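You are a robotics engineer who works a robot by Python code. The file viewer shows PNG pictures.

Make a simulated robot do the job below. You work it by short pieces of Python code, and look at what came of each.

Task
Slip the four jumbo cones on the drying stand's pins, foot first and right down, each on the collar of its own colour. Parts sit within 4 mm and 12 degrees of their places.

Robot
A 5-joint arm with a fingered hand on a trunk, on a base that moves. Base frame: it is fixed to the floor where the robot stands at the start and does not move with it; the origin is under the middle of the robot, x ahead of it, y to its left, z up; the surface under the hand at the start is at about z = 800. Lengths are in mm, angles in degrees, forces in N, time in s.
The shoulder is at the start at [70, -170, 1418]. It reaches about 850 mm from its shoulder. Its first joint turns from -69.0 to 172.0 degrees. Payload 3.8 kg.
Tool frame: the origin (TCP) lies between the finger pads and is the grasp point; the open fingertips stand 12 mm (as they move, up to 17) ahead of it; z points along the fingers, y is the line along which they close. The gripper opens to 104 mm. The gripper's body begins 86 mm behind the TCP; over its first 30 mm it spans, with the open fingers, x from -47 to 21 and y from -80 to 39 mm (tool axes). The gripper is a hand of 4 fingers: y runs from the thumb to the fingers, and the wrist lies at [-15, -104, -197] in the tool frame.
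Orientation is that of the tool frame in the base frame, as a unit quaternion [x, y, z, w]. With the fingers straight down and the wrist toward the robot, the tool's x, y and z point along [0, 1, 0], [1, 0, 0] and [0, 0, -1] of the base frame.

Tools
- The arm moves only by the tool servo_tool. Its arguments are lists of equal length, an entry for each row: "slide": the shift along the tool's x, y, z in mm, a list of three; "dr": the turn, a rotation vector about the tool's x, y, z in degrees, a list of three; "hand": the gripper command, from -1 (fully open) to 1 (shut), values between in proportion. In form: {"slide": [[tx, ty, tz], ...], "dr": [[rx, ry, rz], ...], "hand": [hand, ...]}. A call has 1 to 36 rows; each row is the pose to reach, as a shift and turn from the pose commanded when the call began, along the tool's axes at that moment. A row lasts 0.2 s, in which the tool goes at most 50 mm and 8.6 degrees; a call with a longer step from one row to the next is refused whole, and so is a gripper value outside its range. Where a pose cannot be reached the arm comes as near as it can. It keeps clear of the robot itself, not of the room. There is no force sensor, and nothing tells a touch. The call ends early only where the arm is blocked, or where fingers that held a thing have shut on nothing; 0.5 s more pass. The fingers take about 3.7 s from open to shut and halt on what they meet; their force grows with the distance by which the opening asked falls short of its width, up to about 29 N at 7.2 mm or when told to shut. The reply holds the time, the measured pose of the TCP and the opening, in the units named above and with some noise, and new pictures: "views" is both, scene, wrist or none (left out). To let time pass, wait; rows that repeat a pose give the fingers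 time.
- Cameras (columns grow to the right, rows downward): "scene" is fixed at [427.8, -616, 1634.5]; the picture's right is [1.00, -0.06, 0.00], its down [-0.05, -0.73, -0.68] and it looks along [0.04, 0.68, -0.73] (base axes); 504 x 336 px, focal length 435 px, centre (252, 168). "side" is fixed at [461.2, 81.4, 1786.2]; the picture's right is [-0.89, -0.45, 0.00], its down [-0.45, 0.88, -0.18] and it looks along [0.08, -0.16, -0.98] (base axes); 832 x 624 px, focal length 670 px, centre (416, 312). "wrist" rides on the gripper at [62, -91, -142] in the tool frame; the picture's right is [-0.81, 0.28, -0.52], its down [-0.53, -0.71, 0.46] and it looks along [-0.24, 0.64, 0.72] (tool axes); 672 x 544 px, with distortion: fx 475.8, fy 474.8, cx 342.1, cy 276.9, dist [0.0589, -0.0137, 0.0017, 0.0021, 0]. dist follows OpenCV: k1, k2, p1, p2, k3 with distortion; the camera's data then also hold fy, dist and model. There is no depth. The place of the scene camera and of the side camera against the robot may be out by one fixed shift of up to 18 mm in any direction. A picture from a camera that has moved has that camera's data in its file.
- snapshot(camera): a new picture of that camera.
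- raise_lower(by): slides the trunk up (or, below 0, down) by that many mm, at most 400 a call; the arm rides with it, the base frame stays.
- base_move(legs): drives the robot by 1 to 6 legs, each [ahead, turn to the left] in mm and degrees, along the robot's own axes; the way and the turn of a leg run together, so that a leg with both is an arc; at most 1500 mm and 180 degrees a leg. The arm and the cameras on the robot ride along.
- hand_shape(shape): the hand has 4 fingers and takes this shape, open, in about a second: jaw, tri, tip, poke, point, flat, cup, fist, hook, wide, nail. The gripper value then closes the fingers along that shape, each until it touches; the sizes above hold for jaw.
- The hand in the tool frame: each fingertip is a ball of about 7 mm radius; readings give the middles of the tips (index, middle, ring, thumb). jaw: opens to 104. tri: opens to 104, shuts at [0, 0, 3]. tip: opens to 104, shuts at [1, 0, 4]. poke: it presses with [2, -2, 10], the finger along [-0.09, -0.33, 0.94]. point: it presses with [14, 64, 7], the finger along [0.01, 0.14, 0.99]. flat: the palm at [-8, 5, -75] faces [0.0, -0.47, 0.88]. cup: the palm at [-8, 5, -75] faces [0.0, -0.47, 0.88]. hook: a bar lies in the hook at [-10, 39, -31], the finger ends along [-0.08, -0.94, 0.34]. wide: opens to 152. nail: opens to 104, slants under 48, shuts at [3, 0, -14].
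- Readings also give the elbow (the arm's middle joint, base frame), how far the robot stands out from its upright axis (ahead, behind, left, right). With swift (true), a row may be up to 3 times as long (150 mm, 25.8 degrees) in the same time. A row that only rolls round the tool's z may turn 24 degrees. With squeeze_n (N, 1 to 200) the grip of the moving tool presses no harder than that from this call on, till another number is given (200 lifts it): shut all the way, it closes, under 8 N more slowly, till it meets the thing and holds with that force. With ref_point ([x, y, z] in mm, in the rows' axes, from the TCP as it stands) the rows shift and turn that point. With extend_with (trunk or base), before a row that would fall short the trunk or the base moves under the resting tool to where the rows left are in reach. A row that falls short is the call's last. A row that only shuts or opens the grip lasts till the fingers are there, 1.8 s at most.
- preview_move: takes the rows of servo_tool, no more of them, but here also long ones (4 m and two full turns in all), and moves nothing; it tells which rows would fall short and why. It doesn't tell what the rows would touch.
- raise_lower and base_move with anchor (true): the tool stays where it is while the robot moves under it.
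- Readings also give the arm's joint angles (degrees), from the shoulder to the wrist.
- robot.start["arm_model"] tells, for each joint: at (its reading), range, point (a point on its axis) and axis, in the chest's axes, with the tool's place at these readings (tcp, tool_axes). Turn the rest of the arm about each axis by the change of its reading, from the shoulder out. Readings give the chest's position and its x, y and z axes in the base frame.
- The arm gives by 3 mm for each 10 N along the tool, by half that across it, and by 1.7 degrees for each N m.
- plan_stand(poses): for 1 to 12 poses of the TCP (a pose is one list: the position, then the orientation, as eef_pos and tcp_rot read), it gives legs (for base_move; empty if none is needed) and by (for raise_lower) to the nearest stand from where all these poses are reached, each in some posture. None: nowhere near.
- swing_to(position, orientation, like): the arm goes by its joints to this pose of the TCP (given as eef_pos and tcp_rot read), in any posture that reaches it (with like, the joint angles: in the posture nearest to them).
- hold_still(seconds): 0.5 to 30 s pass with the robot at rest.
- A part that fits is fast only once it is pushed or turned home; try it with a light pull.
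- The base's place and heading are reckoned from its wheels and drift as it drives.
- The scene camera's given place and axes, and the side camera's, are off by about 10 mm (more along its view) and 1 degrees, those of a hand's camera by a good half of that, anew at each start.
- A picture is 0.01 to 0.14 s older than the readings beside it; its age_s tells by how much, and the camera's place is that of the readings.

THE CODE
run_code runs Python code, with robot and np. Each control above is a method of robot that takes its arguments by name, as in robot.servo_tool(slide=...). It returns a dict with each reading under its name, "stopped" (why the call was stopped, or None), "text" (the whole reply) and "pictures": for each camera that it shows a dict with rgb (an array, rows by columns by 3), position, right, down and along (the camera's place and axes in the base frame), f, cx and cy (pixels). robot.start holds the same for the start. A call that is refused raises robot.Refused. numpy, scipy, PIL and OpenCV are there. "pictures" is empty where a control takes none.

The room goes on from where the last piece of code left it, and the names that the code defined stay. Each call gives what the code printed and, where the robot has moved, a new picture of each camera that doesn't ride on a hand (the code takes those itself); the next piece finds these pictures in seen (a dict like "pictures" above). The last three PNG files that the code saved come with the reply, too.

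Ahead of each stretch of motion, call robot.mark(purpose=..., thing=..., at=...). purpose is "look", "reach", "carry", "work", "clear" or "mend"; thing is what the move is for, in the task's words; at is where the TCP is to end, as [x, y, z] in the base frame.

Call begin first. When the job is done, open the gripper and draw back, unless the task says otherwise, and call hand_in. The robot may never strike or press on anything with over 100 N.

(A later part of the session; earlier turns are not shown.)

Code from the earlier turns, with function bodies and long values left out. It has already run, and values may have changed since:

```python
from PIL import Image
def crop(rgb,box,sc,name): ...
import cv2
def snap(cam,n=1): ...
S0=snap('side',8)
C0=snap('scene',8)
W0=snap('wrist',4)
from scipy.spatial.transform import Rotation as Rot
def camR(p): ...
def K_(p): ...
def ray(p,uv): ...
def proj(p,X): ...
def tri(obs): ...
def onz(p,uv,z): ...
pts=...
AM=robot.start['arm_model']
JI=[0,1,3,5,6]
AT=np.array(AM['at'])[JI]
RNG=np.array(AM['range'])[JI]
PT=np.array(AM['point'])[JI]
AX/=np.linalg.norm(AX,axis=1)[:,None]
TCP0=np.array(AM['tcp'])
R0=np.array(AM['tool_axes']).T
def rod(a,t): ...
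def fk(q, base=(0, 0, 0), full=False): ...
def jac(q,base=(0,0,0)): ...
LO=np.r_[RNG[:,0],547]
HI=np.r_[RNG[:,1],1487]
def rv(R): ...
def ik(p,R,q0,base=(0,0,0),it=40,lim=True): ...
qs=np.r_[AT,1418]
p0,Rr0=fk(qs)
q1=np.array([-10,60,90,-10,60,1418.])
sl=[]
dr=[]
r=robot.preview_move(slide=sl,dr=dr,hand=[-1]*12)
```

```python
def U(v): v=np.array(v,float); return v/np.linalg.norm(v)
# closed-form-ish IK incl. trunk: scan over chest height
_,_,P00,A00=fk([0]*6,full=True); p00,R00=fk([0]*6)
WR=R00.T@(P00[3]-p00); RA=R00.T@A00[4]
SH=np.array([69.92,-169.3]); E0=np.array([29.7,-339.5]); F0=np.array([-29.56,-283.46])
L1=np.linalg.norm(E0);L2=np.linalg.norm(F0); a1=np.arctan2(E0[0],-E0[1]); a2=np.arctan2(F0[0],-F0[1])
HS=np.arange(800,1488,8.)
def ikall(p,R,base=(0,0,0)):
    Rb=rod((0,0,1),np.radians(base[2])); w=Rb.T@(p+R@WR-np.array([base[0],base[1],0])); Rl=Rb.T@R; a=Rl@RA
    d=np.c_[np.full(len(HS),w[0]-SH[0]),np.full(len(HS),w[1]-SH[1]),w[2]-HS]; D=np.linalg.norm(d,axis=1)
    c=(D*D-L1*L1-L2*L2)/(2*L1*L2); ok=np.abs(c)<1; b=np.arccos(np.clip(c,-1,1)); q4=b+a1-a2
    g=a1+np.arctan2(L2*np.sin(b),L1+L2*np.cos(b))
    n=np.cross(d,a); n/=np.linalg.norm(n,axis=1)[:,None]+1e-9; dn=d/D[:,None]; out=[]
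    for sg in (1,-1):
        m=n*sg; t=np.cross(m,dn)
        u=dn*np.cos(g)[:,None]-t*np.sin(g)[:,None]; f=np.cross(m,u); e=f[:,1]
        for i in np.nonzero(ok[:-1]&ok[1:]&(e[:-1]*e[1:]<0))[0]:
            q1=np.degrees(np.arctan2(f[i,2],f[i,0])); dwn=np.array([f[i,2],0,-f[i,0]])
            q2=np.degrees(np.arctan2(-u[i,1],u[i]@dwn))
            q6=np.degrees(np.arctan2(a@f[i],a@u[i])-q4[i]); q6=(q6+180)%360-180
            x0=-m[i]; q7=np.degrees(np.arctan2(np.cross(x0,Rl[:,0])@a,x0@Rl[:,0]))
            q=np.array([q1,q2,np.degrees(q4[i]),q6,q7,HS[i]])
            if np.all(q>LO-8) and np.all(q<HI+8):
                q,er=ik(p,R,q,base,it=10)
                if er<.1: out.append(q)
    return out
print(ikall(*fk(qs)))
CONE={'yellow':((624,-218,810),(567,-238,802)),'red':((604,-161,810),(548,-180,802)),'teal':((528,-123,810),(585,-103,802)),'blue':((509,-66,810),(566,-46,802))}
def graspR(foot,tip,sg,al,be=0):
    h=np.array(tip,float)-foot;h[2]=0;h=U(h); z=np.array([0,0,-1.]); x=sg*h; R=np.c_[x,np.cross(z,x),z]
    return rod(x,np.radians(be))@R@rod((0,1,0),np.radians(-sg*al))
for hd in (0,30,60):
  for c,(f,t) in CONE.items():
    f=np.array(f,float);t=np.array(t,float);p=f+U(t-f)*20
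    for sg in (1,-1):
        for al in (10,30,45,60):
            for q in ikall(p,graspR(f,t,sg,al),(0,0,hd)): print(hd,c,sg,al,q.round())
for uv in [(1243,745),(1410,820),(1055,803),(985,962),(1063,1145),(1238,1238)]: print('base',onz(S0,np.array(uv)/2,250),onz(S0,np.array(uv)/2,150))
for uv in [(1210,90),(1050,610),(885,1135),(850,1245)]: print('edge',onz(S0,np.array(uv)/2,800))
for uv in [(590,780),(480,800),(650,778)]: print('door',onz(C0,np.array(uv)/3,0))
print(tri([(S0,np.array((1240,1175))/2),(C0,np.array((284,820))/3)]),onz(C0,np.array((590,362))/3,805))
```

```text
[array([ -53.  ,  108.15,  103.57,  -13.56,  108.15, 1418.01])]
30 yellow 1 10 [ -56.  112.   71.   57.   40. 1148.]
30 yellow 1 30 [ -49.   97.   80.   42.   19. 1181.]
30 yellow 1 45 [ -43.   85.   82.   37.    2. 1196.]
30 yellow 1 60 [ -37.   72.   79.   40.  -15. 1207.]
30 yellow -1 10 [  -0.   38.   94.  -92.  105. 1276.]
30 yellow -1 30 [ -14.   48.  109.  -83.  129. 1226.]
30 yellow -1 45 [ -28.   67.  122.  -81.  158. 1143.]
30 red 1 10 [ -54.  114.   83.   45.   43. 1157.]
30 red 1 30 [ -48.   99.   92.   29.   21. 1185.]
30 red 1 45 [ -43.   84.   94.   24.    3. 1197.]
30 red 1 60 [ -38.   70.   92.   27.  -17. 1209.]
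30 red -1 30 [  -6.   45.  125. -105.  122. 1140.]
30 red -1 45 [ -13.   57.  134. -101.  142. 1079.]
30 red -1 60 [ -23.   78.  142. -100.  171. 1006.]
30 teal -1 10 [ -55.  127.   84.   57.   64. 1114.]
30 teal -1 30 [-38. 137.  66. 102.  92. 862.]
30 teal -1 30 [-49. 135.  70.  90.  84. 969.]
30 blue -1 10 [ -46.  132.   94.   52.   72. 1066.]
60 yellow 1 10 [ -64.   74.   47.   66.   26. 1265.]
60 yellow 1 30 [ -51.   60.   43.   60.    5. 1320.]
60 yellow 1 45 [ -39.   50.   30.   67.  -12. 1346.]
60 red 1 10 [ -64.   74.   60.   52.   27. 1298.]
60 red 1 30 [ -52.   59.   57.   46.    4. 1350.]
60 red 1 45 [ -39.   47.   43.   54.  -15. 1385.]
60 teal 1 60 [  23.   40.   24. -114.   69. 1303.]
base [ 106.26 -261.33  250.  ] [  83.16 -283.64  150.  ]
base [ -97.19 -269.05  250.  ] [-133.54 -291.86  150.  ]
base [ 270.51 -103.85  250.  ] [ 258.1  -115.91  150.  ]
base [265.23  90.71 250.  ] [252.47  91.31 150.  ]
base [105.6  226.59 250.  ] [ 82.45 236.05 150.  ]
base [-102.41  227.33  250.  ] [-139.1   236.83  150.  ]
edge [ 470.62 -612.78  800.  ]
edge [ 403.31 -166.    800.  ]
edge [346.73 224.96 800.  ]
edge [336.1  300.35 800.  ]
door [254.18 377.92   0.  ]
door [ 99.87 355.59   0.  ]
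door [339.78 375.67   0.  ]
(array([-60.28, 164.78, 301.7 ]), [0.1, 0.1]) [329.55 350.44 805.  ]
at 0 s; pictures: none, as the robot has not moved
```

```python
import time,os
print(os.cpu_count())
ZT=798.
e1=U([0.9895,0.1445,0]);e2=np.array([-e1[1],e1[0],0])
STC=np.array([630.,140,0])
PIN={}
for c,az in dict(red=-37.3,teal=-127.3,blue=52.7,yellow=142.7).items():
    o=np.array([np.cos(np.radians(az)),np.sin(np.radians(az)),0]); PIN[c]=(STC+o*49+[0,0,880],o*np.sin(np.radians(27))+[0,0,np.cos(np.radians(27))])
HAND=np.array([[5,36,-15,9],[8,43,-40,10],[10,25,-72,13],[-11,20,-35,21],[-28,20,-38,19],[-12,8,-80,35],[-12,-25,-100,35],[-15,-53,-129,38],[-15,-80,-165,42],[-15,-104,-197,50],
 [0,-28,-22,11],[0,-38,-52,14],[0,-40,-80,20],[66,-101,-153,30],[40,-105,-175,28]],float)
def segd(P,a,b):
    a=np.array(a,float);b=np.array(b,float);t=np.clip((P-a)@(b-a)/((b-a)@(b-a)),0,1); return np.linalg.norm(P-a-t[...,None]*(b-a),axis=-1)
sA=np.array([722,182,800.]);sB=np.array([784,-229,800.]);sC=np.array([870,206,1058.]);su=U(sB-sA);sv=sC-sA;sv-=su*(sv@su);sH=np.linalg.norm(sv);sv=U(sv);sW=np.linalg.norm(sB-sA)
def signd(P,A=sA):
    d=P-A;a=np.clip(d@su,0,sW);b=np.clip(d@sv,0,sH);return np.linalg.norm(d-a[...,None]*su-b[...,None]*sv,axis=-1)
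CAPS=[((484,-205,800),(484,-205,875),5),((508,-358,800),(508,-358,875),5),((484,-205,790),(508,-358,790),38),((658,3,800),(658,3,838),11),
 ((618,-310,815),(640,-460,815),26),((657,-408,800),(657,-408,838),11),((664,-456,800),(664,-456,838),11),((730,-290,820),(742,-410,820),26),((795,-274,800),(795,-274,838),11),((717,-203,800),(706,-50,800),22)]
def envd(P,skip=None,placed=(),table=True):
    h=np.maximum(375-P@e1,0); d=np.hypot(h,np.maximum(P[...,2]-ZT,0)) if table else np.full(P.shape[:-1],1e3)
    d=np.minimum(d,315-P@e2); d=np.minimum(d,signd(P)); d=np.minimum(d,signd(P,np.array([800,-520,800.])))
    for a,b,r in CAPS: d=np.minimum(d,segd(P,a,b)-r)
    d=np.minimum(d,segd(P,STC+[0,0,800],STC+[0,0,873])-12)
    d=np.minimum(d,np.hypot(np.maximum(np.linalg.norm((P-STC)[...,:2],axis=-1)-46,0),np.maximum(P[...,2]-812,0)))
    for c,(b,n) in PIN.items():
        d=np.minimum(d,np.linalg.norm(P-(b-n*4),axis=-1)-13)
        if c==skip: continue
        if c in placed: d=np.minimum(d,segd(P,b,b+n*25)-10); d=np.minimum(d,segd(P,b,b+n*58)-5)
        else: d=np.minimum(d,segd(P,b,b+n*18)-2)
    return d
HS2=np.arange(900,1488,12.)
def ikv(p,R,B):
    # B: N x3 bases. returns list of (idx,q,elbow,wrist)
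    th=np.radians(B[:,2]);c,s=np.cos(th),np.sin(th)
    def loc(v): v=np.broadcast_to(v,(len(B),3)); return np.c_[c*v[:,0]+s*v[:,1],-s*v[:,0]+c*v[:,1],v[:,2]]
    W=p+R@WR; w=loc(W-np.c_[B[:,:2],0*c]); a=loc(R@RA); xt=loc(R[:,0])
    d=w[:,None,:]-np.c_[HS2*0+SH[0],HS2*0+SH[1],HS2][None]; D=np.linalg.norm(d,axis=2)
    cc=(D*D-L1*L1-L2*L2)/(2*L1*L2); ok=np.abs(cc)<1; b=np.arccos(np.clip(cc,-1,1)); q4=b+a1-a2
    g=a1+np.arctan2(L2*np.sin(b),L1+L2*np.cos(b))
    n=np.cross(d,a[:,None,:]); n/=np.linalg.norm(n,axis=2)[...,None]+1e-9; dn=d/D[...,None]; t0=np.cross(n,dn); res=[]
    for sg in (1,-1):
        u=dn*np.cos(g)[...,None]-sg*t0*np.sin(g)[...,None]; f=dn*np.sin(g)[...,None]+sg*t0*np.cos(g)[...,None]; e=f[...,1]
        I,J=np.nonzero(ok[:,:-1]&ok[:,1:]&(e[:,:-1]*e[:,1:]<0))
        ff=f[I,J];uu=u[I,J];aa=a[I];x0=-sg*n[I,J]
        q1=np.arctan2(ff[:,2],ff[:,0]);q2=np.arctan2(-uu[:,1],uu[:,0]*ff[:,2]-uu[:,2]*ff[:,0])
        q6=(np.arctan2((aa*ff).sum(1),(aa*uu).sum(1))-q4[I,J]+np.pi)%(2*np.pi)-np.pi
        q7=np.arctan2((np.cross(x0,xt[I])*aa).sum(1),(x0*xt[I]).sum(1))
        q=np.c_[np.degrees(np.c_[q1,q2,q4[I,J],q6,q7]),HS2[J]]
        el=np.c_[0*q1+SH[0],0*q1+SH[1],HS2[J]]+uu*339.5+ff*29.7
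        el=np.c_[B[I,0]+c[I]*el[:,0]-s[I]*el[:,1],B[I,1]+s[I]*el[:,0]+c[I]*el[:,1],el[:,2]]
        mg=np.array([5,5,8,6,6,0]); k=np.all(q>LO+mg+[0,0,15,0,0,0],1)&np.all(q<HI-mg,1)
        I,q,el=I[k],q[k],el[k]
        if len(I):
            P=el[:,None,:]+(W-el)[:,None,:]*np.linspace(0,.8,5)[None,:,None]
            k=(envd(P,placed=PIN)-np.array([70,62,55,50,48])).min(1)>10
            res.append(np.c_[I[k],q[k]])
    return np.vstack(res) if res else np.zeros((0,7))
def placeR(n,sg,al,phi):
    # cone axis (foot->tip) in tool
    g=np.radians(al-7.6); ax=np.array([sg*np.cos(g),0,-np.sin(g)]); b=np.cross(ax,[0,1,0]); b*=-np.sign(b[2])
    h=np.array([np.cos(np.radians(phi)),np.sin(np.radians(phi)),0]); h[2]=-(h@n)/n[2]; h=U(h)
    return np.c_[n,h,np.cross(n,h)]@np.c_[ax,b,np.cross(ax,b)].T
def hclear(p,R,**k): return (envd(p+HAND[:,:3]@R.T,**k)-HAND[:,3]).min()
B=np.array([(*(e1*a+e2*b)[:2],h) for a in np.arange(-350,76,50) for b in np.arange(-800,1,50) for h in np.arange(-30,151,10)])
ALS=(0,10,20,30,40,50,60)
t0=time.time();PK={};PL={}
for c,(f,t) in CONE.items():
    f=np.array(f,float);t=np.array(t,float);p=f+U(t-f)*20+[0,0,1]
    for sg in (1,-1):
        for al in ALS:
            R=graspR(f,t,sg,al); cl=hclear(p,R)
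            PK[c,sg,al]=ikv(p,R,B) if cl>-3 else np.zeros((0,7))
            b,n=PIN[c]
            print(c,sg,al,'pick clear %.0f'%cl,'n',len(PK[c,sg,al]),'place phis',[ph for ph in range(0,360,15) if hclear(b+n*20,placeR(n,sg,al,ph),skip=c)>6])
print(time.time()-t0)
```

```text
2
yellow 1 0 pick clear 16 n 340 place phis []
yellow 1 10 pick clear 15 n 476 place phis [60, 75]
yellow 1 20 pick clear 14 n 551 place phis [45, 60, 75, 225]
yellow 1 30 pick clear -1 n 547 place phis [15, 30, 45, 60, 75, 180, 195, 210, 225, 270, 285, 300, 315, 330]
yellow 1 40 pick clear -18 n 0 place phis [0, 15, 30, 45, 60, 75, 180, 195, 210, 225, 240, 255, 270, 285, 300, 315, 330, 345]
yellow 1 50 pick clear -10 n 0 place phis [0, 15, 30, 45, 60, 75, 180, 195, 210, 225, 240, 255, 270, 285, 300, 315, 330, 345]
yellow 1 60 pick clear -20 n 0 place phis [0, 15, 30, 45, 60, 75, 90, 180, 195, 210, 225, 240, 255, 270, 285, 300, 315, 330, 345]
yellow -1 0 pick clear 16 n 72 place phis [210, 225]
yellow -1 10 pick clear 17 n 128 place phis [0, 15, 210, 225, 240, 255, 270, 285, 300]
yellow -1 20 pick clear 17 n 192 place phis [0, 15, 195, 210, 225, 240, 255, 270, 285, 300, 315]
yellow -1 30 pick clear 6 n 201 place phis [0, 15, 165, 180, 195, 210, 225, 240, 255, 270, 285, 300, 315, 330, 345]
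yellow -1 40 pick clear -16 n 0 place phis [0, 15, 120, 135, 150, 165, 180, 195, 210, 225, 240, 255, 270, 285, 300, 315, 330, 345]
yellow -1 50 pick clear -36 n 0 place phis [0, 15, 105, 120, 135, 150, 165, 180, 195, 210, 225, 240, 255, 270, 285, 300, 315, 330, 345]
yellow -1 60 pick clear -30 n 0 place phis [0, 15, 90, 105, 120, 135, 150, 165, 180, 195, 210, 225, 240, 255, 270, 285, 300, 315, 330, 345]
red 1 0 pick clear 16 n 384 place phis []
red 1 10 pick clear 15 n 497 place phis [225, 240]
red 1 20 pick clear 14 n 578 place phis [210, 225, 240]
red 1 30 pick clear 12 n 561 place phis [105, 120, 135, 150, 195, 210, 225, 240, 255, 270, 285, 300]
red 1 40 pick clear 10 n 528 place phis [105, 120, 135, 150, 165, 180, 195, 210, 225, 240, 255, 270, 285, 300, 315]
red 1 50 pick clear 5 n 465 place phis [105, 120, 135, 150, 165, 180, 195, 210, 225, 240, 255, 270, 285, 300, 315]
red 1 60 pick clear -13 n 0 place phis [105, 120, 135, 150, 165, 180, 195, 210, 225, 240, 255, 270, 285, 300, 315, 330]
red -1 0 pick clear 16 n 67 place phis [135, 150]
red -1 10 pick clear 17 n 106 place phis [60, 75, 90, 105, 120, 135, 150, 165, 180, 195]
red -1 20 pick clear 17 n 159 place phis [45, 60, 75, 90, 105, 120, 135, 150, 165, 180, 195, 210, 225]
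red -1 30 pick clear 10 n 174 place phis [45, 60, 75, 90, 105, 120, 135, 150, 165, 180, 195, 210, 225]
red -1 40 pick clear 2 n 186 place phis [45, 60, 75, 90, 105, 120, 135, 150, 165, 180, 195, 210, 225, 240]
red -1 50 pick clear -6 n 0 place phis [45, 60, 75, 90, 105, 120, 135, 150, 165, 180, 195, 210, 225, 240, 255]
red -1 60 pick clear -15 n 0 place phis [30, 45, 60, 75, 90, 105, 120, 135, 150, 165, 180, 195, 210, 225, 240]
teal 1 0 pick clear 16 n 64 place phis []
teal 1 10 pick clear 15 n 39 place phis [135, 150, 165, 180]
teal 1 20 pick clear 14 n 22 place phis [120, 135, 150, 165, 180, 195, 210]
teal 1 30 pick clear 12 n 11 place phis [0, 15, 30, 45, 60, 105, 120, 135, 150, 165, 180, 195, 210, 225, 240, 255, 270, 285, 300, 315]
teal 1 40 pick clear 10 n 2 place phis [0, 15, 30, 45, 60, 75, 90, 105, 120, 135, 150, 165, 180, 195, 210, 225, 240, 255, 270, 285, 300, 315, 330, 345]
teal 1 50 pick clear -7 n 0 place phis [0, 15, 30, 45, 60, 75, 90, 105, 120, 135, 150, 165, 180, 195, 210, 225, 240, 255, 270, 285, 300, 315, 330, 345]
teal 1 60 pick clear -8 n 0 place phis [0, 15, 30, 45, 60, 75, 90, 105, 120, 135, 150, 165, 180, 195, 210, 225, 240, 255, 270, 285, 300, 315, 330, 345]
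teal -1 0 pick clear 16 n 424 place phis [45, 60]
teal -1 10 pick clear 17 n 313 place phis [0, 15, 30, 45, 60, 75, 90, 105]
teal -1 20 pick clear 17 n 217 place phis [0, 15, 30, 45, 60, 75, 90, 105, 120, 135, 285]
teal -1 30 pick clear 10 n 153 place phis [0, 15, 30, 45, 60, 75, 90, 105, 120, 135, 150, 255, 270, 285, 300, 330, 345]
teal -1 40 pick clear 2 n 115 place phis [0, 15, 30, 45, 60, 75, 90, 105, 120, 135, 150, 165, 180, 210, 225, 240, 255, 270, 285, 300, 315, 330, 345]
teal -1 50 pick clear -6 n 0 place phis [0, 15, 30, 45, 60, 75, 90, 105, 120, 135, 150, 165, 180, 195, 210, 225, 240, 255, 270, 285, 300, 315, 330, 345]
teal -1 60 pick clear -14 n 0 place phis [0, 15, 30, 45, 60, 75, 90, 105, 120, 135, 150, 165, 180, 195, 210, 225, 240, 255, 270, 285, 300, 315, 330, 345]
blue 1 0 pick clear 16 n 51 place phis []
blue 1 10 pick clear 15 n 29 place phis [315]
blue 1 20 pick clear 8 n 15 place phis [300, 315]
blue 1 30 pick clear -1 n 6 place phis [45, 60, 75, 90, 180, 195, 210, 225, 240, 285, 300, 315]
blue 1 40 pick clear -5 n 0 place phis [60, 75, 90, 180, 195, 210, 225, 240, 255, 270, 285, 300, 315, 330]
blue 1 50 pick clear -8 n 0 place phis [60, 75, 90, 180, 195, 210, 225, 240, 255, 270, 285, 300, 315, 330]
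blue 1 60 pick clear -16 n 0 place phis [60, 75, 90, 180, 195, 210, 225, 240, 255, 270, 285, 300, 315, 330]
blue -1 0 pick clear 16 n 450 place phis [120, 135, 225]
blue -1 10 pick clear 17 n 327 place phis [120, 135, 150, 165, 180, 195, 210, 225, 240, 255, 270]
blue -1 20 pick clear 17 n 229 place phis [120, 135, 150, 165, 180, 195, 210, 225, 240, 255, 270]
blue -1 30 pick clear 10 n 168 place phis [120, 135, 150, 165, 180, 195, 210, 225, 240, 255, 270]
blue -1 40 pick clear 2 n 122 place phis [0, 120, 135, 150, 165, 180, 195, 210, 225, 240, 255, 270]
blue -1 50 pick clear -6 n 0 place phis [0, 15, 120, 135, 150, 165, 180, 195, 210, 225, 240, 255, 270, 345]
blue -1 60 pick clear -14 n 0 place phis [0, 15, 105, 120, 135, 150, 165, 180, 195, 210, 225, 240, 255, 270, 330, 345]
3.4593982696533203
at 0 s; pictures: none, as the robot has not moved
```

```python
t0=time.time();PL={}
for c in CONE:
    b,n=PIN[c]
    for sg in (1,-1):
        for al in ALS:
            L=[np.zeros((0,8))]
            if len(PK[c,sg,al]):
              for ph in range(0,360,10):
                R=placeR(n,sg,al,ph)
                if hclear(b+n*20,R,skip=c)>4:
                    r=ikv(b+n*20,R,B);L.append(np.c_[r,np.full(len(r),ph)])
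            PL[c,sg,al]=np.vstack(L)
print(time.time()-t0)
OK={}
for c in CONE:
    OK[c]={}
    for sg in (1,-1):
        for al in ALS:
            s_=set(PK[c,sg,al][:,0].astype(int))&set(PL[c,sg,al][:,0].astype(int))
            for i in s_: OK[c].setdefault(i,[]).append((sg,al))
            if len(PK[c,sg,al]):print(c,sg,al,len(set(PL[c,sg,al][:,0])),len(s_))
for i in range(len(B)):
    k=[c for c in CONE if i in OK[c]]
    if len(k)>=4 or ('teal' in k and 'blue' in k): print(i,B[i].round(),{c:OK[c][i] for c in k})
```

```text
}
2388 [  72. -495.  100.] {'red': [(1, 20), (-1, 20)], 'teal': [(-1, 30), (-1, 40)], 'blue': [(-1, 0), (-1, 10), (-1, 20), (-1, 30)]}
2389 [  72. -495.  110.] {'red': [(1, 0), (1, 10), (1, 20)], 'teal': [(-1, 20), (-1, 30), (-1, 40)], 'blue': [(-1, 0), (-1, 10), (-1, 20), (-1, 30), (-1, 40)]}
2390 [  72. -495.  120.] {'red': [(1, 0), (1, 10)], 'teal': [(-1, 30), (-1, 40)], 'blue': [(-1, 10), (-1, 20), (-1, 30), (-1, 40)]}
2406 [  65. -445.   90.] {'yellow': [(-1, 20)], 'red': [(1, 30), (-1, 10), (-1, 20)], 'teal': [(-1, 30), (-1, 40)], 'blue': [(-1, 0), (-1, 10), (-1, 20), (-1, 30), (-1, 40)]}
2407 [  65. -445.  100.] {'red': [(1, 0), (1, 10), (1, 20)], 'teal': [(-1, 20), (-1, 30), (-1, 40)], 'blue': [(-1, 0), (-1, 10), (-1, 20), (-1, 30), (-1, 40)]}
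2408 [  65. -445.  110.] {'red': [(1, 0), (1, 10)], 'teal': [(-1, 20), (-1, 30), (-1, 40)], 'blue': [(-1, 0), (-1, 10), (-1, 20), (-1, 30), (-1, 40)]}
2409 [  65. -445.  120.] {'red': [(1, 0), (1, 10)], 'teal': [(-1, 30), (-1, 40)], 'blue': [(-1, 10), (-1, 20), (-1, 30), (-1, 40)]}
2424 [  58. -396.   80.] {'yellow': [(1, 30)], 'red': [(1, 20), (1, 30), (1, 40), (-1, 10)], 'teal': [(-1, 30), (-1, 40)], 'blue': [(-1, 10), (-1, 20), (-1, 40)]}
2425 [  58. -396.   90.] {'yellow': [(1, 30)], 'red': [(1, 30), (-1, 20)], 'teal': [(-1, 20), (-1, 30), (-1, 40)], 'blue': [(-1, 0), (-1, 10), (-1, 20), (-1, 30), (-1, 40)]}
2426 [  58. -396.  100.] {'red': [(1, 0), (1, 10), (1, 20)], 'teal': [(-1, 20), (-1, 30), (-1, 40)], 'blue': [(-1, 0), (-1, 10), (-1, 20), (-1, 30), (-1, 40)]}
2427 [  58. -396.  110.] {'red': [(1, 0), (1, 10), (-1, 40)], 'teal': [(-1, 20), (-1, 30), (-1, 40)], 'blue': [(-1, 10), (-1, 20), (-1, 30), (-1, 40)]}
2428 [  58. -396.  120.] {'teal': [(-1, 40)], 'blue': [(-1, 10), (-1, 20), (-1, 30), (-1, 40)]}
2443 [  51. -346.   80.] {'yellow': [(1, 30), (-1, 20)], 'red': [(1, 20), (1, 30), (-1, 20)], 'teal': [(-1, 30), (-1, 40)], 'blue': [(-1, 0), (-1, 10), (-1, 20), (-1, 30), (-1, 40)]}
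2444 [  51. -346.   90.] {'red': [(1, 0), (1, 10), (1, 20), (-1, 20)], 'teal': [(-1, 40)], 'blue': [(-1, 0), (-1, 10), (-1, 20), (-1, 30), (-1, 40)]}
2461 [  43. -297.   70.] {'yellow': [(1, 30)], 'red': [(1, 20), (1, 30), (1, 40), (1, 50), (-1, 10)], 'teal': [(-1, 30), (-1, 40)], 'blue': [(-1, 10), (-1, 20), (-1, 40)]}
2462 [  43. -297.   80.] {'yellow': [(1, 30), (-1, 20)], 'red': [(1, 30), (-1, 20)], 'teal': [(-1, 40)], 'blue': [(-1, 0), (-1, 10), (-1, 20), (-1, 30), (-1, 40)]}
2466 [  43. -297.  120.] {'teal': [(-1, 20)], 'blue': [(-1, 0), (-1, 10), (-1, 20), (-1, 30), (-1, 40)]}
2480 [  36. -247.   70.] {'yellow': [(1, 30), (-1, 10), (-1, 20)], 'red': [(1, 20), (1, 30), (1, 40), (-1, 10), (-1, 20)], 'teal': [(1, 20), (-1, 40)], 'blue': [(1, 20), (-1, 10), (-1, 20), (-1, 30), (-1, 40)]}
2498 [  29. -198.   60.] {'red': [(1, 20), (1, 30), (1, 40), (1, 50), (-1, 10)], 'teal': [(-1, 30), (-1, 40)], 'blue': [(-1, 30)]}
2516 [  22. -148.   50.] {'yellow': [(1, 30)], 'red': [(1, 20), (1, 30), (1, 40), (1, 50)], 'teal': [(-1, 40)], 'blue': [(-1, 30)]}
2517 [  22. -148.   60.] {'yellow': [(1, 30), (-1, 10), (-1, 20), (-1, 30)], 'red': [(1, 20), (1, 30), (1, 40), (1, 50), (-1, 10), (-1, 20), (-1, 30)], 'teal': [(1, 30)], 'blue': [(-1, 10), (-1, 20), (-1, 30), (-1, 40)]}
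2535 [ 14. -99.  50.] {'yellow': [(1, 30), (-1, 30)], 'red': [(1, 10), (1, 20), (1, 30), (1, 40), (1, 50), (-1, 10), (-1, 20), (-1, 30), (-1, 40)], 'teal': [(-1, 40)], 'blue': [(-1, 10), (-1, 20)]}
2536 [ 14. -99.  60.] {'yellow': [(1, 30), (-1, 20)], 'red': [(1, 20), (1, 30), (1, 40), (1, 50), (-1, 10), (-1, 20), (-1, 30)], 'teal': [(1, 40)], 'blue': [(1, 20), (1, 30)]}
2655 [ 143. -636.  110.] {'teal': [(-1, 30), (-1, 40)], 'blue': [(-1, 10)]}
2656 [ 143. -636.  120.] {'red': [(1, 10), (1, 20)], 'teal': [(-1, 30), (-1, 40)], 'blue': [(-1, 0), (-1, 10)]}
2657 [ 143. -636.  130.] {'red': [(1, 0), (1, 10)], 'teal': [(-1, 40)], 'blue': [(-1, 0), (-1, 10)]}
2673 [ 136. -586.  100.] {'yellow': [(-1, 20)], 'red': [(1, 30)], 'teal': [(-1, 30), (-1, 40)], 'blue': [(-1, 10), (-1, 20)]}
2674 [ 136. -586.  110.] {'red': [(1, 20), (-1, 20)], 'teal': [(-1, 30), (-1, 40)], 'blue': [(-1, 0), (-1, 10), (-1, 20)]}
2675 [ 136. -586.  120.] {'red': [(1, 0), (1, 10)], 'teal': [(-1, 30), (-1, 40)], 'blue': [(-1, 0), (-1, 10), (-1, 20), (-1, 30)]}
2676 [ 136. -586.  130.] {'red': [(1, 0), (1, 10)], 'teal': [(-1, 30), (-1, 40)], 'blue': [(-1, 10), (-1, 20)]}
2691 [ 129. -537.   90.] {'yellow': [(1, 30)], 'red': [(1, 30)], 'teal': [(-1, 40)], 'blue': [(-1, 10)]}
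2692 [ 129. -537.  100.] {'red': [(1, 20), (-1, 20)], 'teal': [(-1, 30), (-1, 40)], 'blue': [(-1, 0), (-1, 10), (-1, 20), (-1, 30)]}
2693 [ 129. -537.  110.] {'red': [(1, 0), (1, 10), (1, 20)], 'teal': [(-1, 20), (-1, 30), (-1, 40)], 'blue': [(-1, 0), (-1, 10), (-1, 20), (-1, 30), (-1, 40)]}
2694 [ 129. -537.  120.] {'red': [(1, 0), (1, 10)], 'teal': [(-1, 30), (-1, 40)], 'blue': [(-1, 0), (-1, 10), (-1, 20), (-1, 30), (-1, 40)]}
2695 [ 129. -537.  130.] {'red': [(1, 0)], 'teal': [(-1, 30), (-1, 40)], 'blue': [(-1, 10), (-1, 20), (-1, 30), (-1, 40)]}
2710 [ 122. -488.   90.] {'yellow': [(1, 30), (-1, 20)], 'red': [(1, 20), (1, 30), (-1, 10)], 'teal': [(-1, 30), (-1, 40)], 'blue': [(-1, 10), (-1, 20), (-1, 30), (-1, 40)]}
2711 [ 122. -488.  100.] {'red': [(1, 20)], 'teal': [(-1, 20), (-1, 30), (-1, 40)], 'blue': [(-1, 0), (-1, 10), (-1, 20), (-1, 30), (-1, 40)]}
2712 [ 122. -488.  110.] {'red': [(1, 0), (1, 10)], 'teal': [(-1, 20), (-1, 30), (-1, 40)], 'blue': [(-1, 0), (-1, 10), (-1, 20), (-1, 30), (-1, 40)]}
2713 [ 122. -488.  120.] {'red': [(1, 0)], 'teal': [(-1, 30), (-1, 40)], 'blue': [(-1, 10), (-1, 20), (-1, 30), (-1, 40)]}
2714 [ 122. -488.  130.] {'teal': [(-1, 40)], 'blue': [(-1, 10), (-1, 20), (-1, 30), (-1, 40)]}
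2729 [ 115. -438.   90.] {'yellow': [(-1, 20)], 'red': [(1, 30), (-1, 10)], 'teal': [(-1, 20), (-1, 30), (-1, 40)], 'blue': [(-1, 0), (-1, 10), (-1, 20), (-1, 30), (-1, 40)]}
2730 [ 115. -438.  100.] {'red': [(1, 0), (1, 10), (1, 20)], 'teal': [(-1, 20), (-1, 30), (-1, 40)], 'blue': [(-1, 0), (-1, 10), (-1, 20), (-1, 30), (-1, 40)]}
2731 [ 115. -438.  110.] {'red': [(1, 0), (1, 10), (-1, 40)], 'teal': [(-1, 20), (-1, 30), (-1, 40)], 'blue': [(-1, 0), (-1, 10), (-1, 20), (-1, 30), (-1, 40)]}
2732 [ 115. -438.  120.] {'red': [(1, 0)], 'teal': [(-1, 30), (-1, 40)], 'blue': [(-1, 10), (-1, 20), (-1, 30), (-1, 40)]}
2747 [ 107. -389.   80.] {'yellow': [(1, 30), (-1, 10)], 'red': [(1, 20), (1, 30)], 'teal': [(-1, 30), (-1, 40)], 'blue': [(-1, 10), (-1, 20), (-1, 30)]}
2748 [ 107. -389.   90.] {'red': [(-1, 20)], 'teal': [(-1, 20), (-1, 30), (-1, 40)], 'blue': [(-1, 0), (-1, 10), (-1, 20), (-1, 30), (-1, 40)]}
2749 [ 107. -389.  100.] {'red': [(1, 0), (1, 10)], 'teal': [(-1, 40)], 'blue': [(-1, 0), (-1, 10), (-1, 20), (-1, 30), (-1, 40)]}
2750 [ 107. -389.  110.] {'red': [(1, 0), (-1, 40)], 'teal': [(-1, 20)], 'blue': [(-1, 10), (-1, 20), (-1, 30), (-1, 40)]}
2751 [ 107. -389.  120.] {'red': [(1, 0)], 'teal': [(-1, 30), (-1, 40)], 'blue': [(-1, 10), (-1, 20), (-1, 30), (-1, 40)]}
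2752 [ 107. -389.  130.] {'teal': [(-1, 30)], 'blue': [(-1, 10), (-1, 20), (-1, 30), (-1, 40)]}
2766 [ 100. -339.   80.] {'yellow': [(1, 30), (-1, 20)], 'red': [(1, 20), (1, 30), (-1, 10)], 'teal': [(-1, 20), (-1, 30), (-1, 40)], 'blue': [(-1, 0), (-1, 10), (-1, 20), (-1, 30), (-1, 40)]}
2771 [ 100. -339.  130.] {'teal': [(-1, 20), (-1, 30)], 'blue': [(-1, 10), (-1, 20), (-1, 30), (-1, 40)]}
2784 [  93. -290.   70.] {'red': [(1, 20), (1, 30), (1, 40)], 'teal': [(1, 30), (-1, 30), (-1, 40)], 'blue': [(-1, 20), (-1, 40)]}
2790 [  93. -290.  130.] {'teal': [(-1, 30)], 'blue': [(-1, 10), (-1, 20), (-1, 30)]}
2802 [  86. -240.   60.] {'yellow': [(1, 30)], 'red': [(1, 30), (1, 40), (1, 50)], 'teal': [(-1, 30), (-1, 40)], 'blue': [(-1, 20)]}
2840 [  71. -141.   60.] {'yellow': [(1, 30), (-1, 10), (-1, 20)], 'red': [(1, 20), (1, 30), (1, 40), (1, 50), (-1, 10), (-1, 20)], 'teal': [(1, 20), (1, 30), (1, 40)], 'blue': [(-1, 0), (-1, 40)]}
at 0 s; pictures: none, as the robot has not moved
```

```python
for i in (2443,2406,2407,2766):
    print('=====',B[i])
    for c in CONE:
        for sg in (1,-1):
            for al in ALS:
                a=PK[c,sg,al];a=a[a[:,0]==i];b=PL[c,sg,al];b=b[b[:,0]==i]
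                if len(a) and len(b) and al>=10:
                    print(c,sg,al,'pick',[x[1:].round().astype(int).tolist() for x in a]);print('      place',[x[1:].round().astype(int).tolist() for x in b])
```

```text
place [[-49, 126, 111, -60, -101, 1044, 250], [-20, 88, 110, -61, -150, 1056, 250]]
red 1 30 pick [[-41, 50, 85, 0, 9, 1380]]
      place [[4, 50, 102, -68, 164, 1164, 240], [-48, 118, 107, -52, -115, 1104, 250], [10, 35, 39, 20, 140, 1368, 270], [-4, 50, 68, 10, 154, 1236, 280], [-6, 60, 71, 18, 161, 1164, 290]]
red -1 20 pick [[-10, 33, 91, -105, 156, 1344]]
      place [[-30, 117, 112, -52, 74, 1020, 190], [-3, 71, 109, -53, 21, 1080, 190], [15, 30, 31, 38, -27, 1404, 210], [4, 39, 53, 34, -19, 1320, 220]]
teal -1 30 pick [[-58, 98, 78, 53, 91, 1188]]
      place [[-16, 60, 84, 34, -41, 1188, 250], [-18, 71, 85, 39, -36, 1140, 260], [-18, 81, 83, 47, -31, 1092, 270], [-17, 91, 79, 58, -26, 1032, 280]]
teal -1 40 pick [[-55, 99, 73, 67, 99, 1140]]
      place [[-31, 128, 129, -85, 72, 960, 180], [-2, 30, 57, 33, -53, 1380, 220], [-12, 44, 81, 20, -43, 1284, 230], [-17, 57, 89, 20, -35, 1224, 240], [-20, 69, 91, 24, -29, 1176, 250], [-22, 77, 89, 32, -27, 1152, 260], [-23, 86, 86, 42, -24, 1116, 270], [-23, 96, 81, 53, -21, 1068, 280], [-20, 106, 74, 68, -16, 984, 290]]
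blue -1 10 pick [[-55, 100, 94, 21, 82, 1224]]
      place [[25, 28, 79, -48, -63, 1236, 190], [-47, 135, 93, -27, 62, 1080, 200], [-34, 128, 92, -11, 52, 1008, 210], [-25, 125, 87, 5, 48, 948, 220]]
blue -1 20 pick [[-54, 103, 89, 36, 90, 1188]]
      place [[31, 23, 47, -28, -63, 1380, 190], [-53, 138, 86, -16, 73, 1116, 200], [-40, 131, 86, -2, 62, 1044, 210], [-30, 128, 80, 15, 58, 972, 220]]
blue -1 30 pick [[-53, 104, 82, 50, 98, 1152]]
      place [[36, 28, 68, -66, -51, 1236, 180], [-57, 140, 79, -3, 81, 1140, 200], [-45, 134, 78, 10, 71, 1068, 210], [-35, 132, 70, 29, 67, 972, 220]]
blue -1 40 pick [[-49, 104, 77, 64, 107, 1104]]
      place [[76, 30, 61, -101, -62, 936, 180], [-58, 140, 69, 12, 88, 1140, 200], [-47, 137, 67, 27, 80, 1056, 210]]
===== [  65.03 -445.28   90.  ]
yellow -1 20 pick [[-5, 31, 62, -85, 161, 1440]]
      place [[-37, 132, 101, -36, 33, 996, 220], [13, 33, 74, -22, -74, 1272, 220], [-30, 123, 98, -19, 20, 996, 230], [-27, 119, 92, 0, 15, 996, 240], [-25, 121, 81, 23, 15, 960, 250]]
red 1 30 pick [[-35, 46, 81, -5, 12, 1392]]
      place [[10, 52, 92, -69, 166, 1152, 240], [-28, 96, 97, -41, -144, 1068, 260], [7, 46, 47, 17, 149, 1272, 280], [0, 57, 59, 18, 159, 1176, 290]]
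red -1 10 pick [[14, 27, 36, -80, 150, 1464]]
      place [[-41, 119, 100, -64, 76, 1044, 190], [-10, 102, 104, -50, 44, 924, 200]]
red -1 20 pick [[-1, 31, 69, -98, 160, 1392]]
      place [[-43, 120, 99, -53, 85, 1068, 190], [16, 39, 32, 40, -21, 1332, 220]]
teal -1 30 pick [[-55, 95, 72, 53, 97, 1188]]
      place [[-10, 58, 74, 32, -42, 1200, 250], [-14, 70, 77, 37, -34, 1140, 260], [-16, 80, 75, 46, -29, 1092, 270], [-15, 92, 71, 57, -21, 1008, 280]]
teal -1 40 pick [[-52, 95, 67, 67, 105, 1140]]
      place [[-1, 39, 59, 27, -47, 1332, 230], [-10, 54, 79, 19, -36, 1236, 240], [-15, 67, 83, 21, -27, 1176, 250], [-18, 77, 82, 30, -23, 1140, 260], [-21, 86, 78, 40, -20, 1104, 270], [-21, 96, 73, 52, -16, 1044, 280]]
blue -1 10 pick [[-53, 99, 88, 22, 90, 1212]]
      place [[34, 36, 67, -50, -57, 1188, 190], [-60, 135, 76, -22, 72, 1116, 200], [-42, 128, 78, -8, 58, 1020, 210], [-31, 125, 73, 8, 53, 948, 220]]
blue -1 20 pick [[-52, 101, 83, 36, 98, 1176]]
      place [[40, 31, 36, -31, -55, 1320, 190], [-48, 130, 70, 3, 68, 1056, 210], [-37, 127, 65, 19, 62, 972, 220]]
blue -1 30 pick [[-50, 101, 76, 51, 105, 1140]]
      place [[-52, 133, 60, 18, 78, 1056, 210]]
blue -1 40 pick [[-45, 102, 70, 65, 114, 1080]]
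      place [[70, 35, 43, -80, -55, 1056, 180], [60, 32, 27, -55, -50, 1236, 180], [94, 35, 27, -84, -69, 912, 190], [-54, 136, 42, 42, 87, 1008, 210]]
===== [  65.03 -445.28  100.  ]
red 1 10 pick [[-51, 60, 75, 13, 47, 1368]]
      place [[-1, 71, 97, -91, -161, 1056, 230], [-21, 82, 99, -77, -140, 1080, 240]]
red 1 20 pick [[-41, 48, 69, 8, 28, 1416]]
      place [[-16, 73, 95, -69, -155, 1140, 240]]
teal -1 20 pick [[-58, 80, 70, 42, 84, 1272]]
      place [[-18, 83, 45, 84, -37, 1068, 290]]
teal -1 30 pick [[-57, 82, 63, 57, 92, 1236]]
      place [[-5, 47, 40, 56, -51, 1320, 250], [-13, 56, 50, 55, -46, 1272, 260], [-19, 65, 54, 59, -42, 1224, 270], [-23, 74, 53, 66, -38, 1176, 280], [-26, 84, 50, 76, -34, 1116, 290], [-25, 97, 42, 91, -27, 1008, 300]]
teal -1 40 pick [[-55, 83, 58, 71, 100, 1188]]
      place [[-22, 101, 116, -92, 54, 996, 170], [-1, 42, 35, 49, -47, 1380, 240], [-13, 52, 54, 42, -41, 1320, 250], [-19, 61, 60, 44, -36, 1272, 260], [-24, 70, 60, 50, -33, 1236, 270], [-28, 79, 60, 57, -30, 1188, 280], [-32, 87, 54, 68, -30, 1152, 290], [-34, 97, 48, 81, -27, 1080, 300]]
blue -1 10 pick [[-55, 84, 80, 24, 82, 1272]]
      place [[21, 45, 62, -39, -42, 1260, 190], [-54, 117, 78, -25, 59, 1140, 200], [-38, 104, 79, -14, 40, 1116, 210], [-29, 96, 74, -1, 29, 1116, 220], [-24, 93, 68, 14, 24, 1104, 230], [-21, 93, 61, 30, 24, 1068, 240], [-16, 102, 49, 50, 33, 948, 250]]
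blue -1 20 pick [[-55, 87, 74, 39, 91, 1236]]
      place [[30, 45, 59, -57, -40, 1224, 180], [-47, 111, 71, -3, 55, 1140, 210], [-38, 105, 68, 9, 46, 1116, 220], [-32, 102, 62, 23, 40, 1092, 230], [-28, 103, 53, 41, 40, 1032, 240]]
blue -1 30 pick [[-54, 88, 68, 53, 99, 1200]]
      place [[71, 49, 57, -90, -63, 936, 180], [41, 40, 30, -40, -41, 1320, 180], [-53, 115, 62, 10, 67, 1152, 210], [-45, 111, 59, 22, 58, 1116, 220], [-38, 110, 51, 38, 55, 1056, 230]]
blue -1 40 pick [[-51, 89, 62, 67, 107, 1152]]
      place [[78, 48, 45, -89, -60, 960, 180], [-56, 119, 51, 28, 78, 1128, 210], [-49, 117, 44, 43, 71, 1068, 220]]
===== [ 100.05 -339.1    80.  ]
yellow 1 30 pick [[-40, 39, 74, 12, -2, 1440]]
      place [[-52, 141, 117, -62, -155, 1104, 280], [-11, 72, 115, -63, 129, 1128, 280], [2, 30, 85, -27, 82, 1332, 290]]
yellow -1 20 pick [[-22, 32, 97, -101, 162, 1368]]
      place [[-31, 138, 123, -48, 34, 984, 220], [2, 27, 100, -34, -80, 1248, 220], [-24, 127, 120, -29, 21, 984, 230], [-23, 120, 114, -12, 12, 1008, 240], [-22, 119, 106, 7, 9, 1008, 250], [-20, 122, 95, 29, 10, 972, 260]]
red 1 20 pick [[-51, 59, 99, -5, 25, 1344]]
      place [[-32, 103, 120, -71, -131, 1056, 250]]
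red 1 30 pick [[-40, 41, 88, -2, 1, 1404]]
      place [[-57, 129, 115, -62, -100, 1116, 250], [-40, 104, 114, -63, -132, 1128, 250], [1, 36, 53, 23, 140, 1344, 280], [-6, 48, 68, 21, 149, 1248, 290], [-8, 57, 72, 27, 155, 1176, 300], [-7, 65, 72, 35, 161, 1104, 310]]
red -1 10 pick [[-8, 26, 82, -102, 151, 1404]]
      place [[-32, 122, 122, -74, 72, 1008, 190]]
teal -1 20 pick [[-60, 94, 93, 29, 80, 1248]]
      place [[-15, 93, 81, 67, -31, 996, 290]]
teal -1 30 pick [[-59, 96, 89, 43, 88, 1212]]
      place [[-19, 55, 92, 28, -47, 1212, 250], [-22, 66, 93, 33, -42, 1176, 260], [-23, 76, 91, 40, -38, 1140, 270], [-24, 86, 88, 49, -34, 1104, 280], [-22, 96, 84, 60, -29, 1044, 290]]
teal -1 40 pick [[-58, 97, 84, 56, 96, 1176]]
      place [[-3, 23, 55, 36, -59, 1416, 220], [-14, 37, 86, 18, -50, 1308, 230], [-19, 51, 95, 15, -42, 1248, 240], [-23, 63, 99, 18, -35, 1200, 250], [-25, 73, 98, 25, -31, 1176, 260], [-27, 82, 95, 33, -29, 1152, 270], [-28, 91, 91, 43, -28, 1128, 280], [-29, 100, 86, 53, -26, 1092, 290], [-29, 109, 80, 66, -25, 1044, 300]]
blue -1 10 pick [[-55, 99, 105, 11, 81, 1224]]
      place [[-50, 140, 102, -37, 68, 1104, 200], [-34, 130, 103, -22, 54, 1032, 210], [-25, 124, 100, -7, 47, 984, 220], [-18, 119, 94, 7, 43, 948, 230]]
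blue -1 20 pick [[-56, 101, 98, 25, 88, 1212]]
      place [[22, 25, 80, -54, -55, 1284, 190], [-56, 142, 95, -27, 77, 1152, 200], [-40, 133, 97, -13, 64, 1068, 210], [-31, 127, 94, 1, 56, 1020, 220], [-23, 125, 88, 18, 53, 960, 230]]
blue -1 30 pick [[-54, 102, 93, 39, 96, 1176]]
      place [[-45, 135, 90, -2, 72, 1104, 210], [-36, 130, 87, 12, 65, 1044, 220], [-26, 131, 77, 33, 65, 936, 230]]
blue -1 40 pick [[-52, 103, 87, 53, 104, 1140]]
      place [[33, 23, 58, -60, -44, 1344, 180], [-47, 137, 81, 13, 80, 1104, 210], [-38, 135, 76, 29, 75, 1020, 220]]
at 0 s; pictures: none, as the robot has not moved
```

```python
robot.mark(purpose='reach',thing='yellow jumbo cone',at=[605,-225,812])
r=robot.hand_shape(shape='tip'); print(r['text']); LAST=r
W1=snap('wrist',3); S1=snap('side',4)
def pose(r): return np.array(r['eef_pos'],float),Rot.from_quat(r['tcp_rot']).as_matrix()
from PIL import ImageDraw
def show(p,box,sc,name,pts=(),sph=(),lines=(),gain=1.0,col=(255,0,255)):
    a=np.clip(255*(p['avg']/255)**(1/gain),0,255).astype(np.uint8)
    im=Image.fromarray(a).crop(box); im=im.resize((int(im.width*sc),int(im.height*sc)),Image.BICUBIC); d=ImageDraw.Draw(im)
    T=lambda X:(proj(p,X)-box[:2])*sc
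    for X in pts:
        u,v=T(X)[0]; d.line((u-4,v,u+4,v),fill=col); d.line((u,v-4,u,v+4),fill=col)
    for X,r_ in sph:
        u,v=T(X)[0]; rr=r_*p['f']/((X-p['position'])@p['along'])*sc
        if rr>0:d.ellipse((u-rr,v-rr,u+rr,v+rr),outline=col)
    for L in lines: d.line([tuple(x) for x in T(L)],fill=col)
    im.save(name)
p,R=pose(r); tips=[(p+R@np.array(t),7) for t in r['fingertips']]
show(W1,(0,0,672,544),2,'a.png',sph=tips,pts=[p],gain=1.3)
show(S1,(550,0,832,130),5,'b.png',sph=tips+[(p+R@h[:3],h[3]) for h in HAND],gain=1.5)
```

```text
t: 0.9
eef_pos: [437.0, -442.2, 1028.0]
tcp_rot: [0.708, 0.706, -0.001, 0.0]
width: 103.3
shape: tip
fingertips: [[-0.4, 58.5, 2.0], [-9.6, -3.5, -42.7], [-24.6, -7.7, -51.0], [0.4, -58.3, 1.6]]
joint angles: [-53.0, 108.2, 0.0, 103.6, 0.0, -13.6, 108.1]
elbow: [173.5, -491.0, 1458.8]
trunk travel left (down, up): [-871.0, 69.0]
robot x, y, heading: [-0.6, 1.1, 0.1]
stands out: [505.0, 272.0, 309.0, 561.0]
chest position: [-0.1, -0.1, 1418.0]
chest axes: [[1.0, 0.0, 0.0], [0.0, 1.0, 0.0003], [0.0, -0.0003, 1.0]]
at 1 s; pictures: scene, side, a.png, b.png
```

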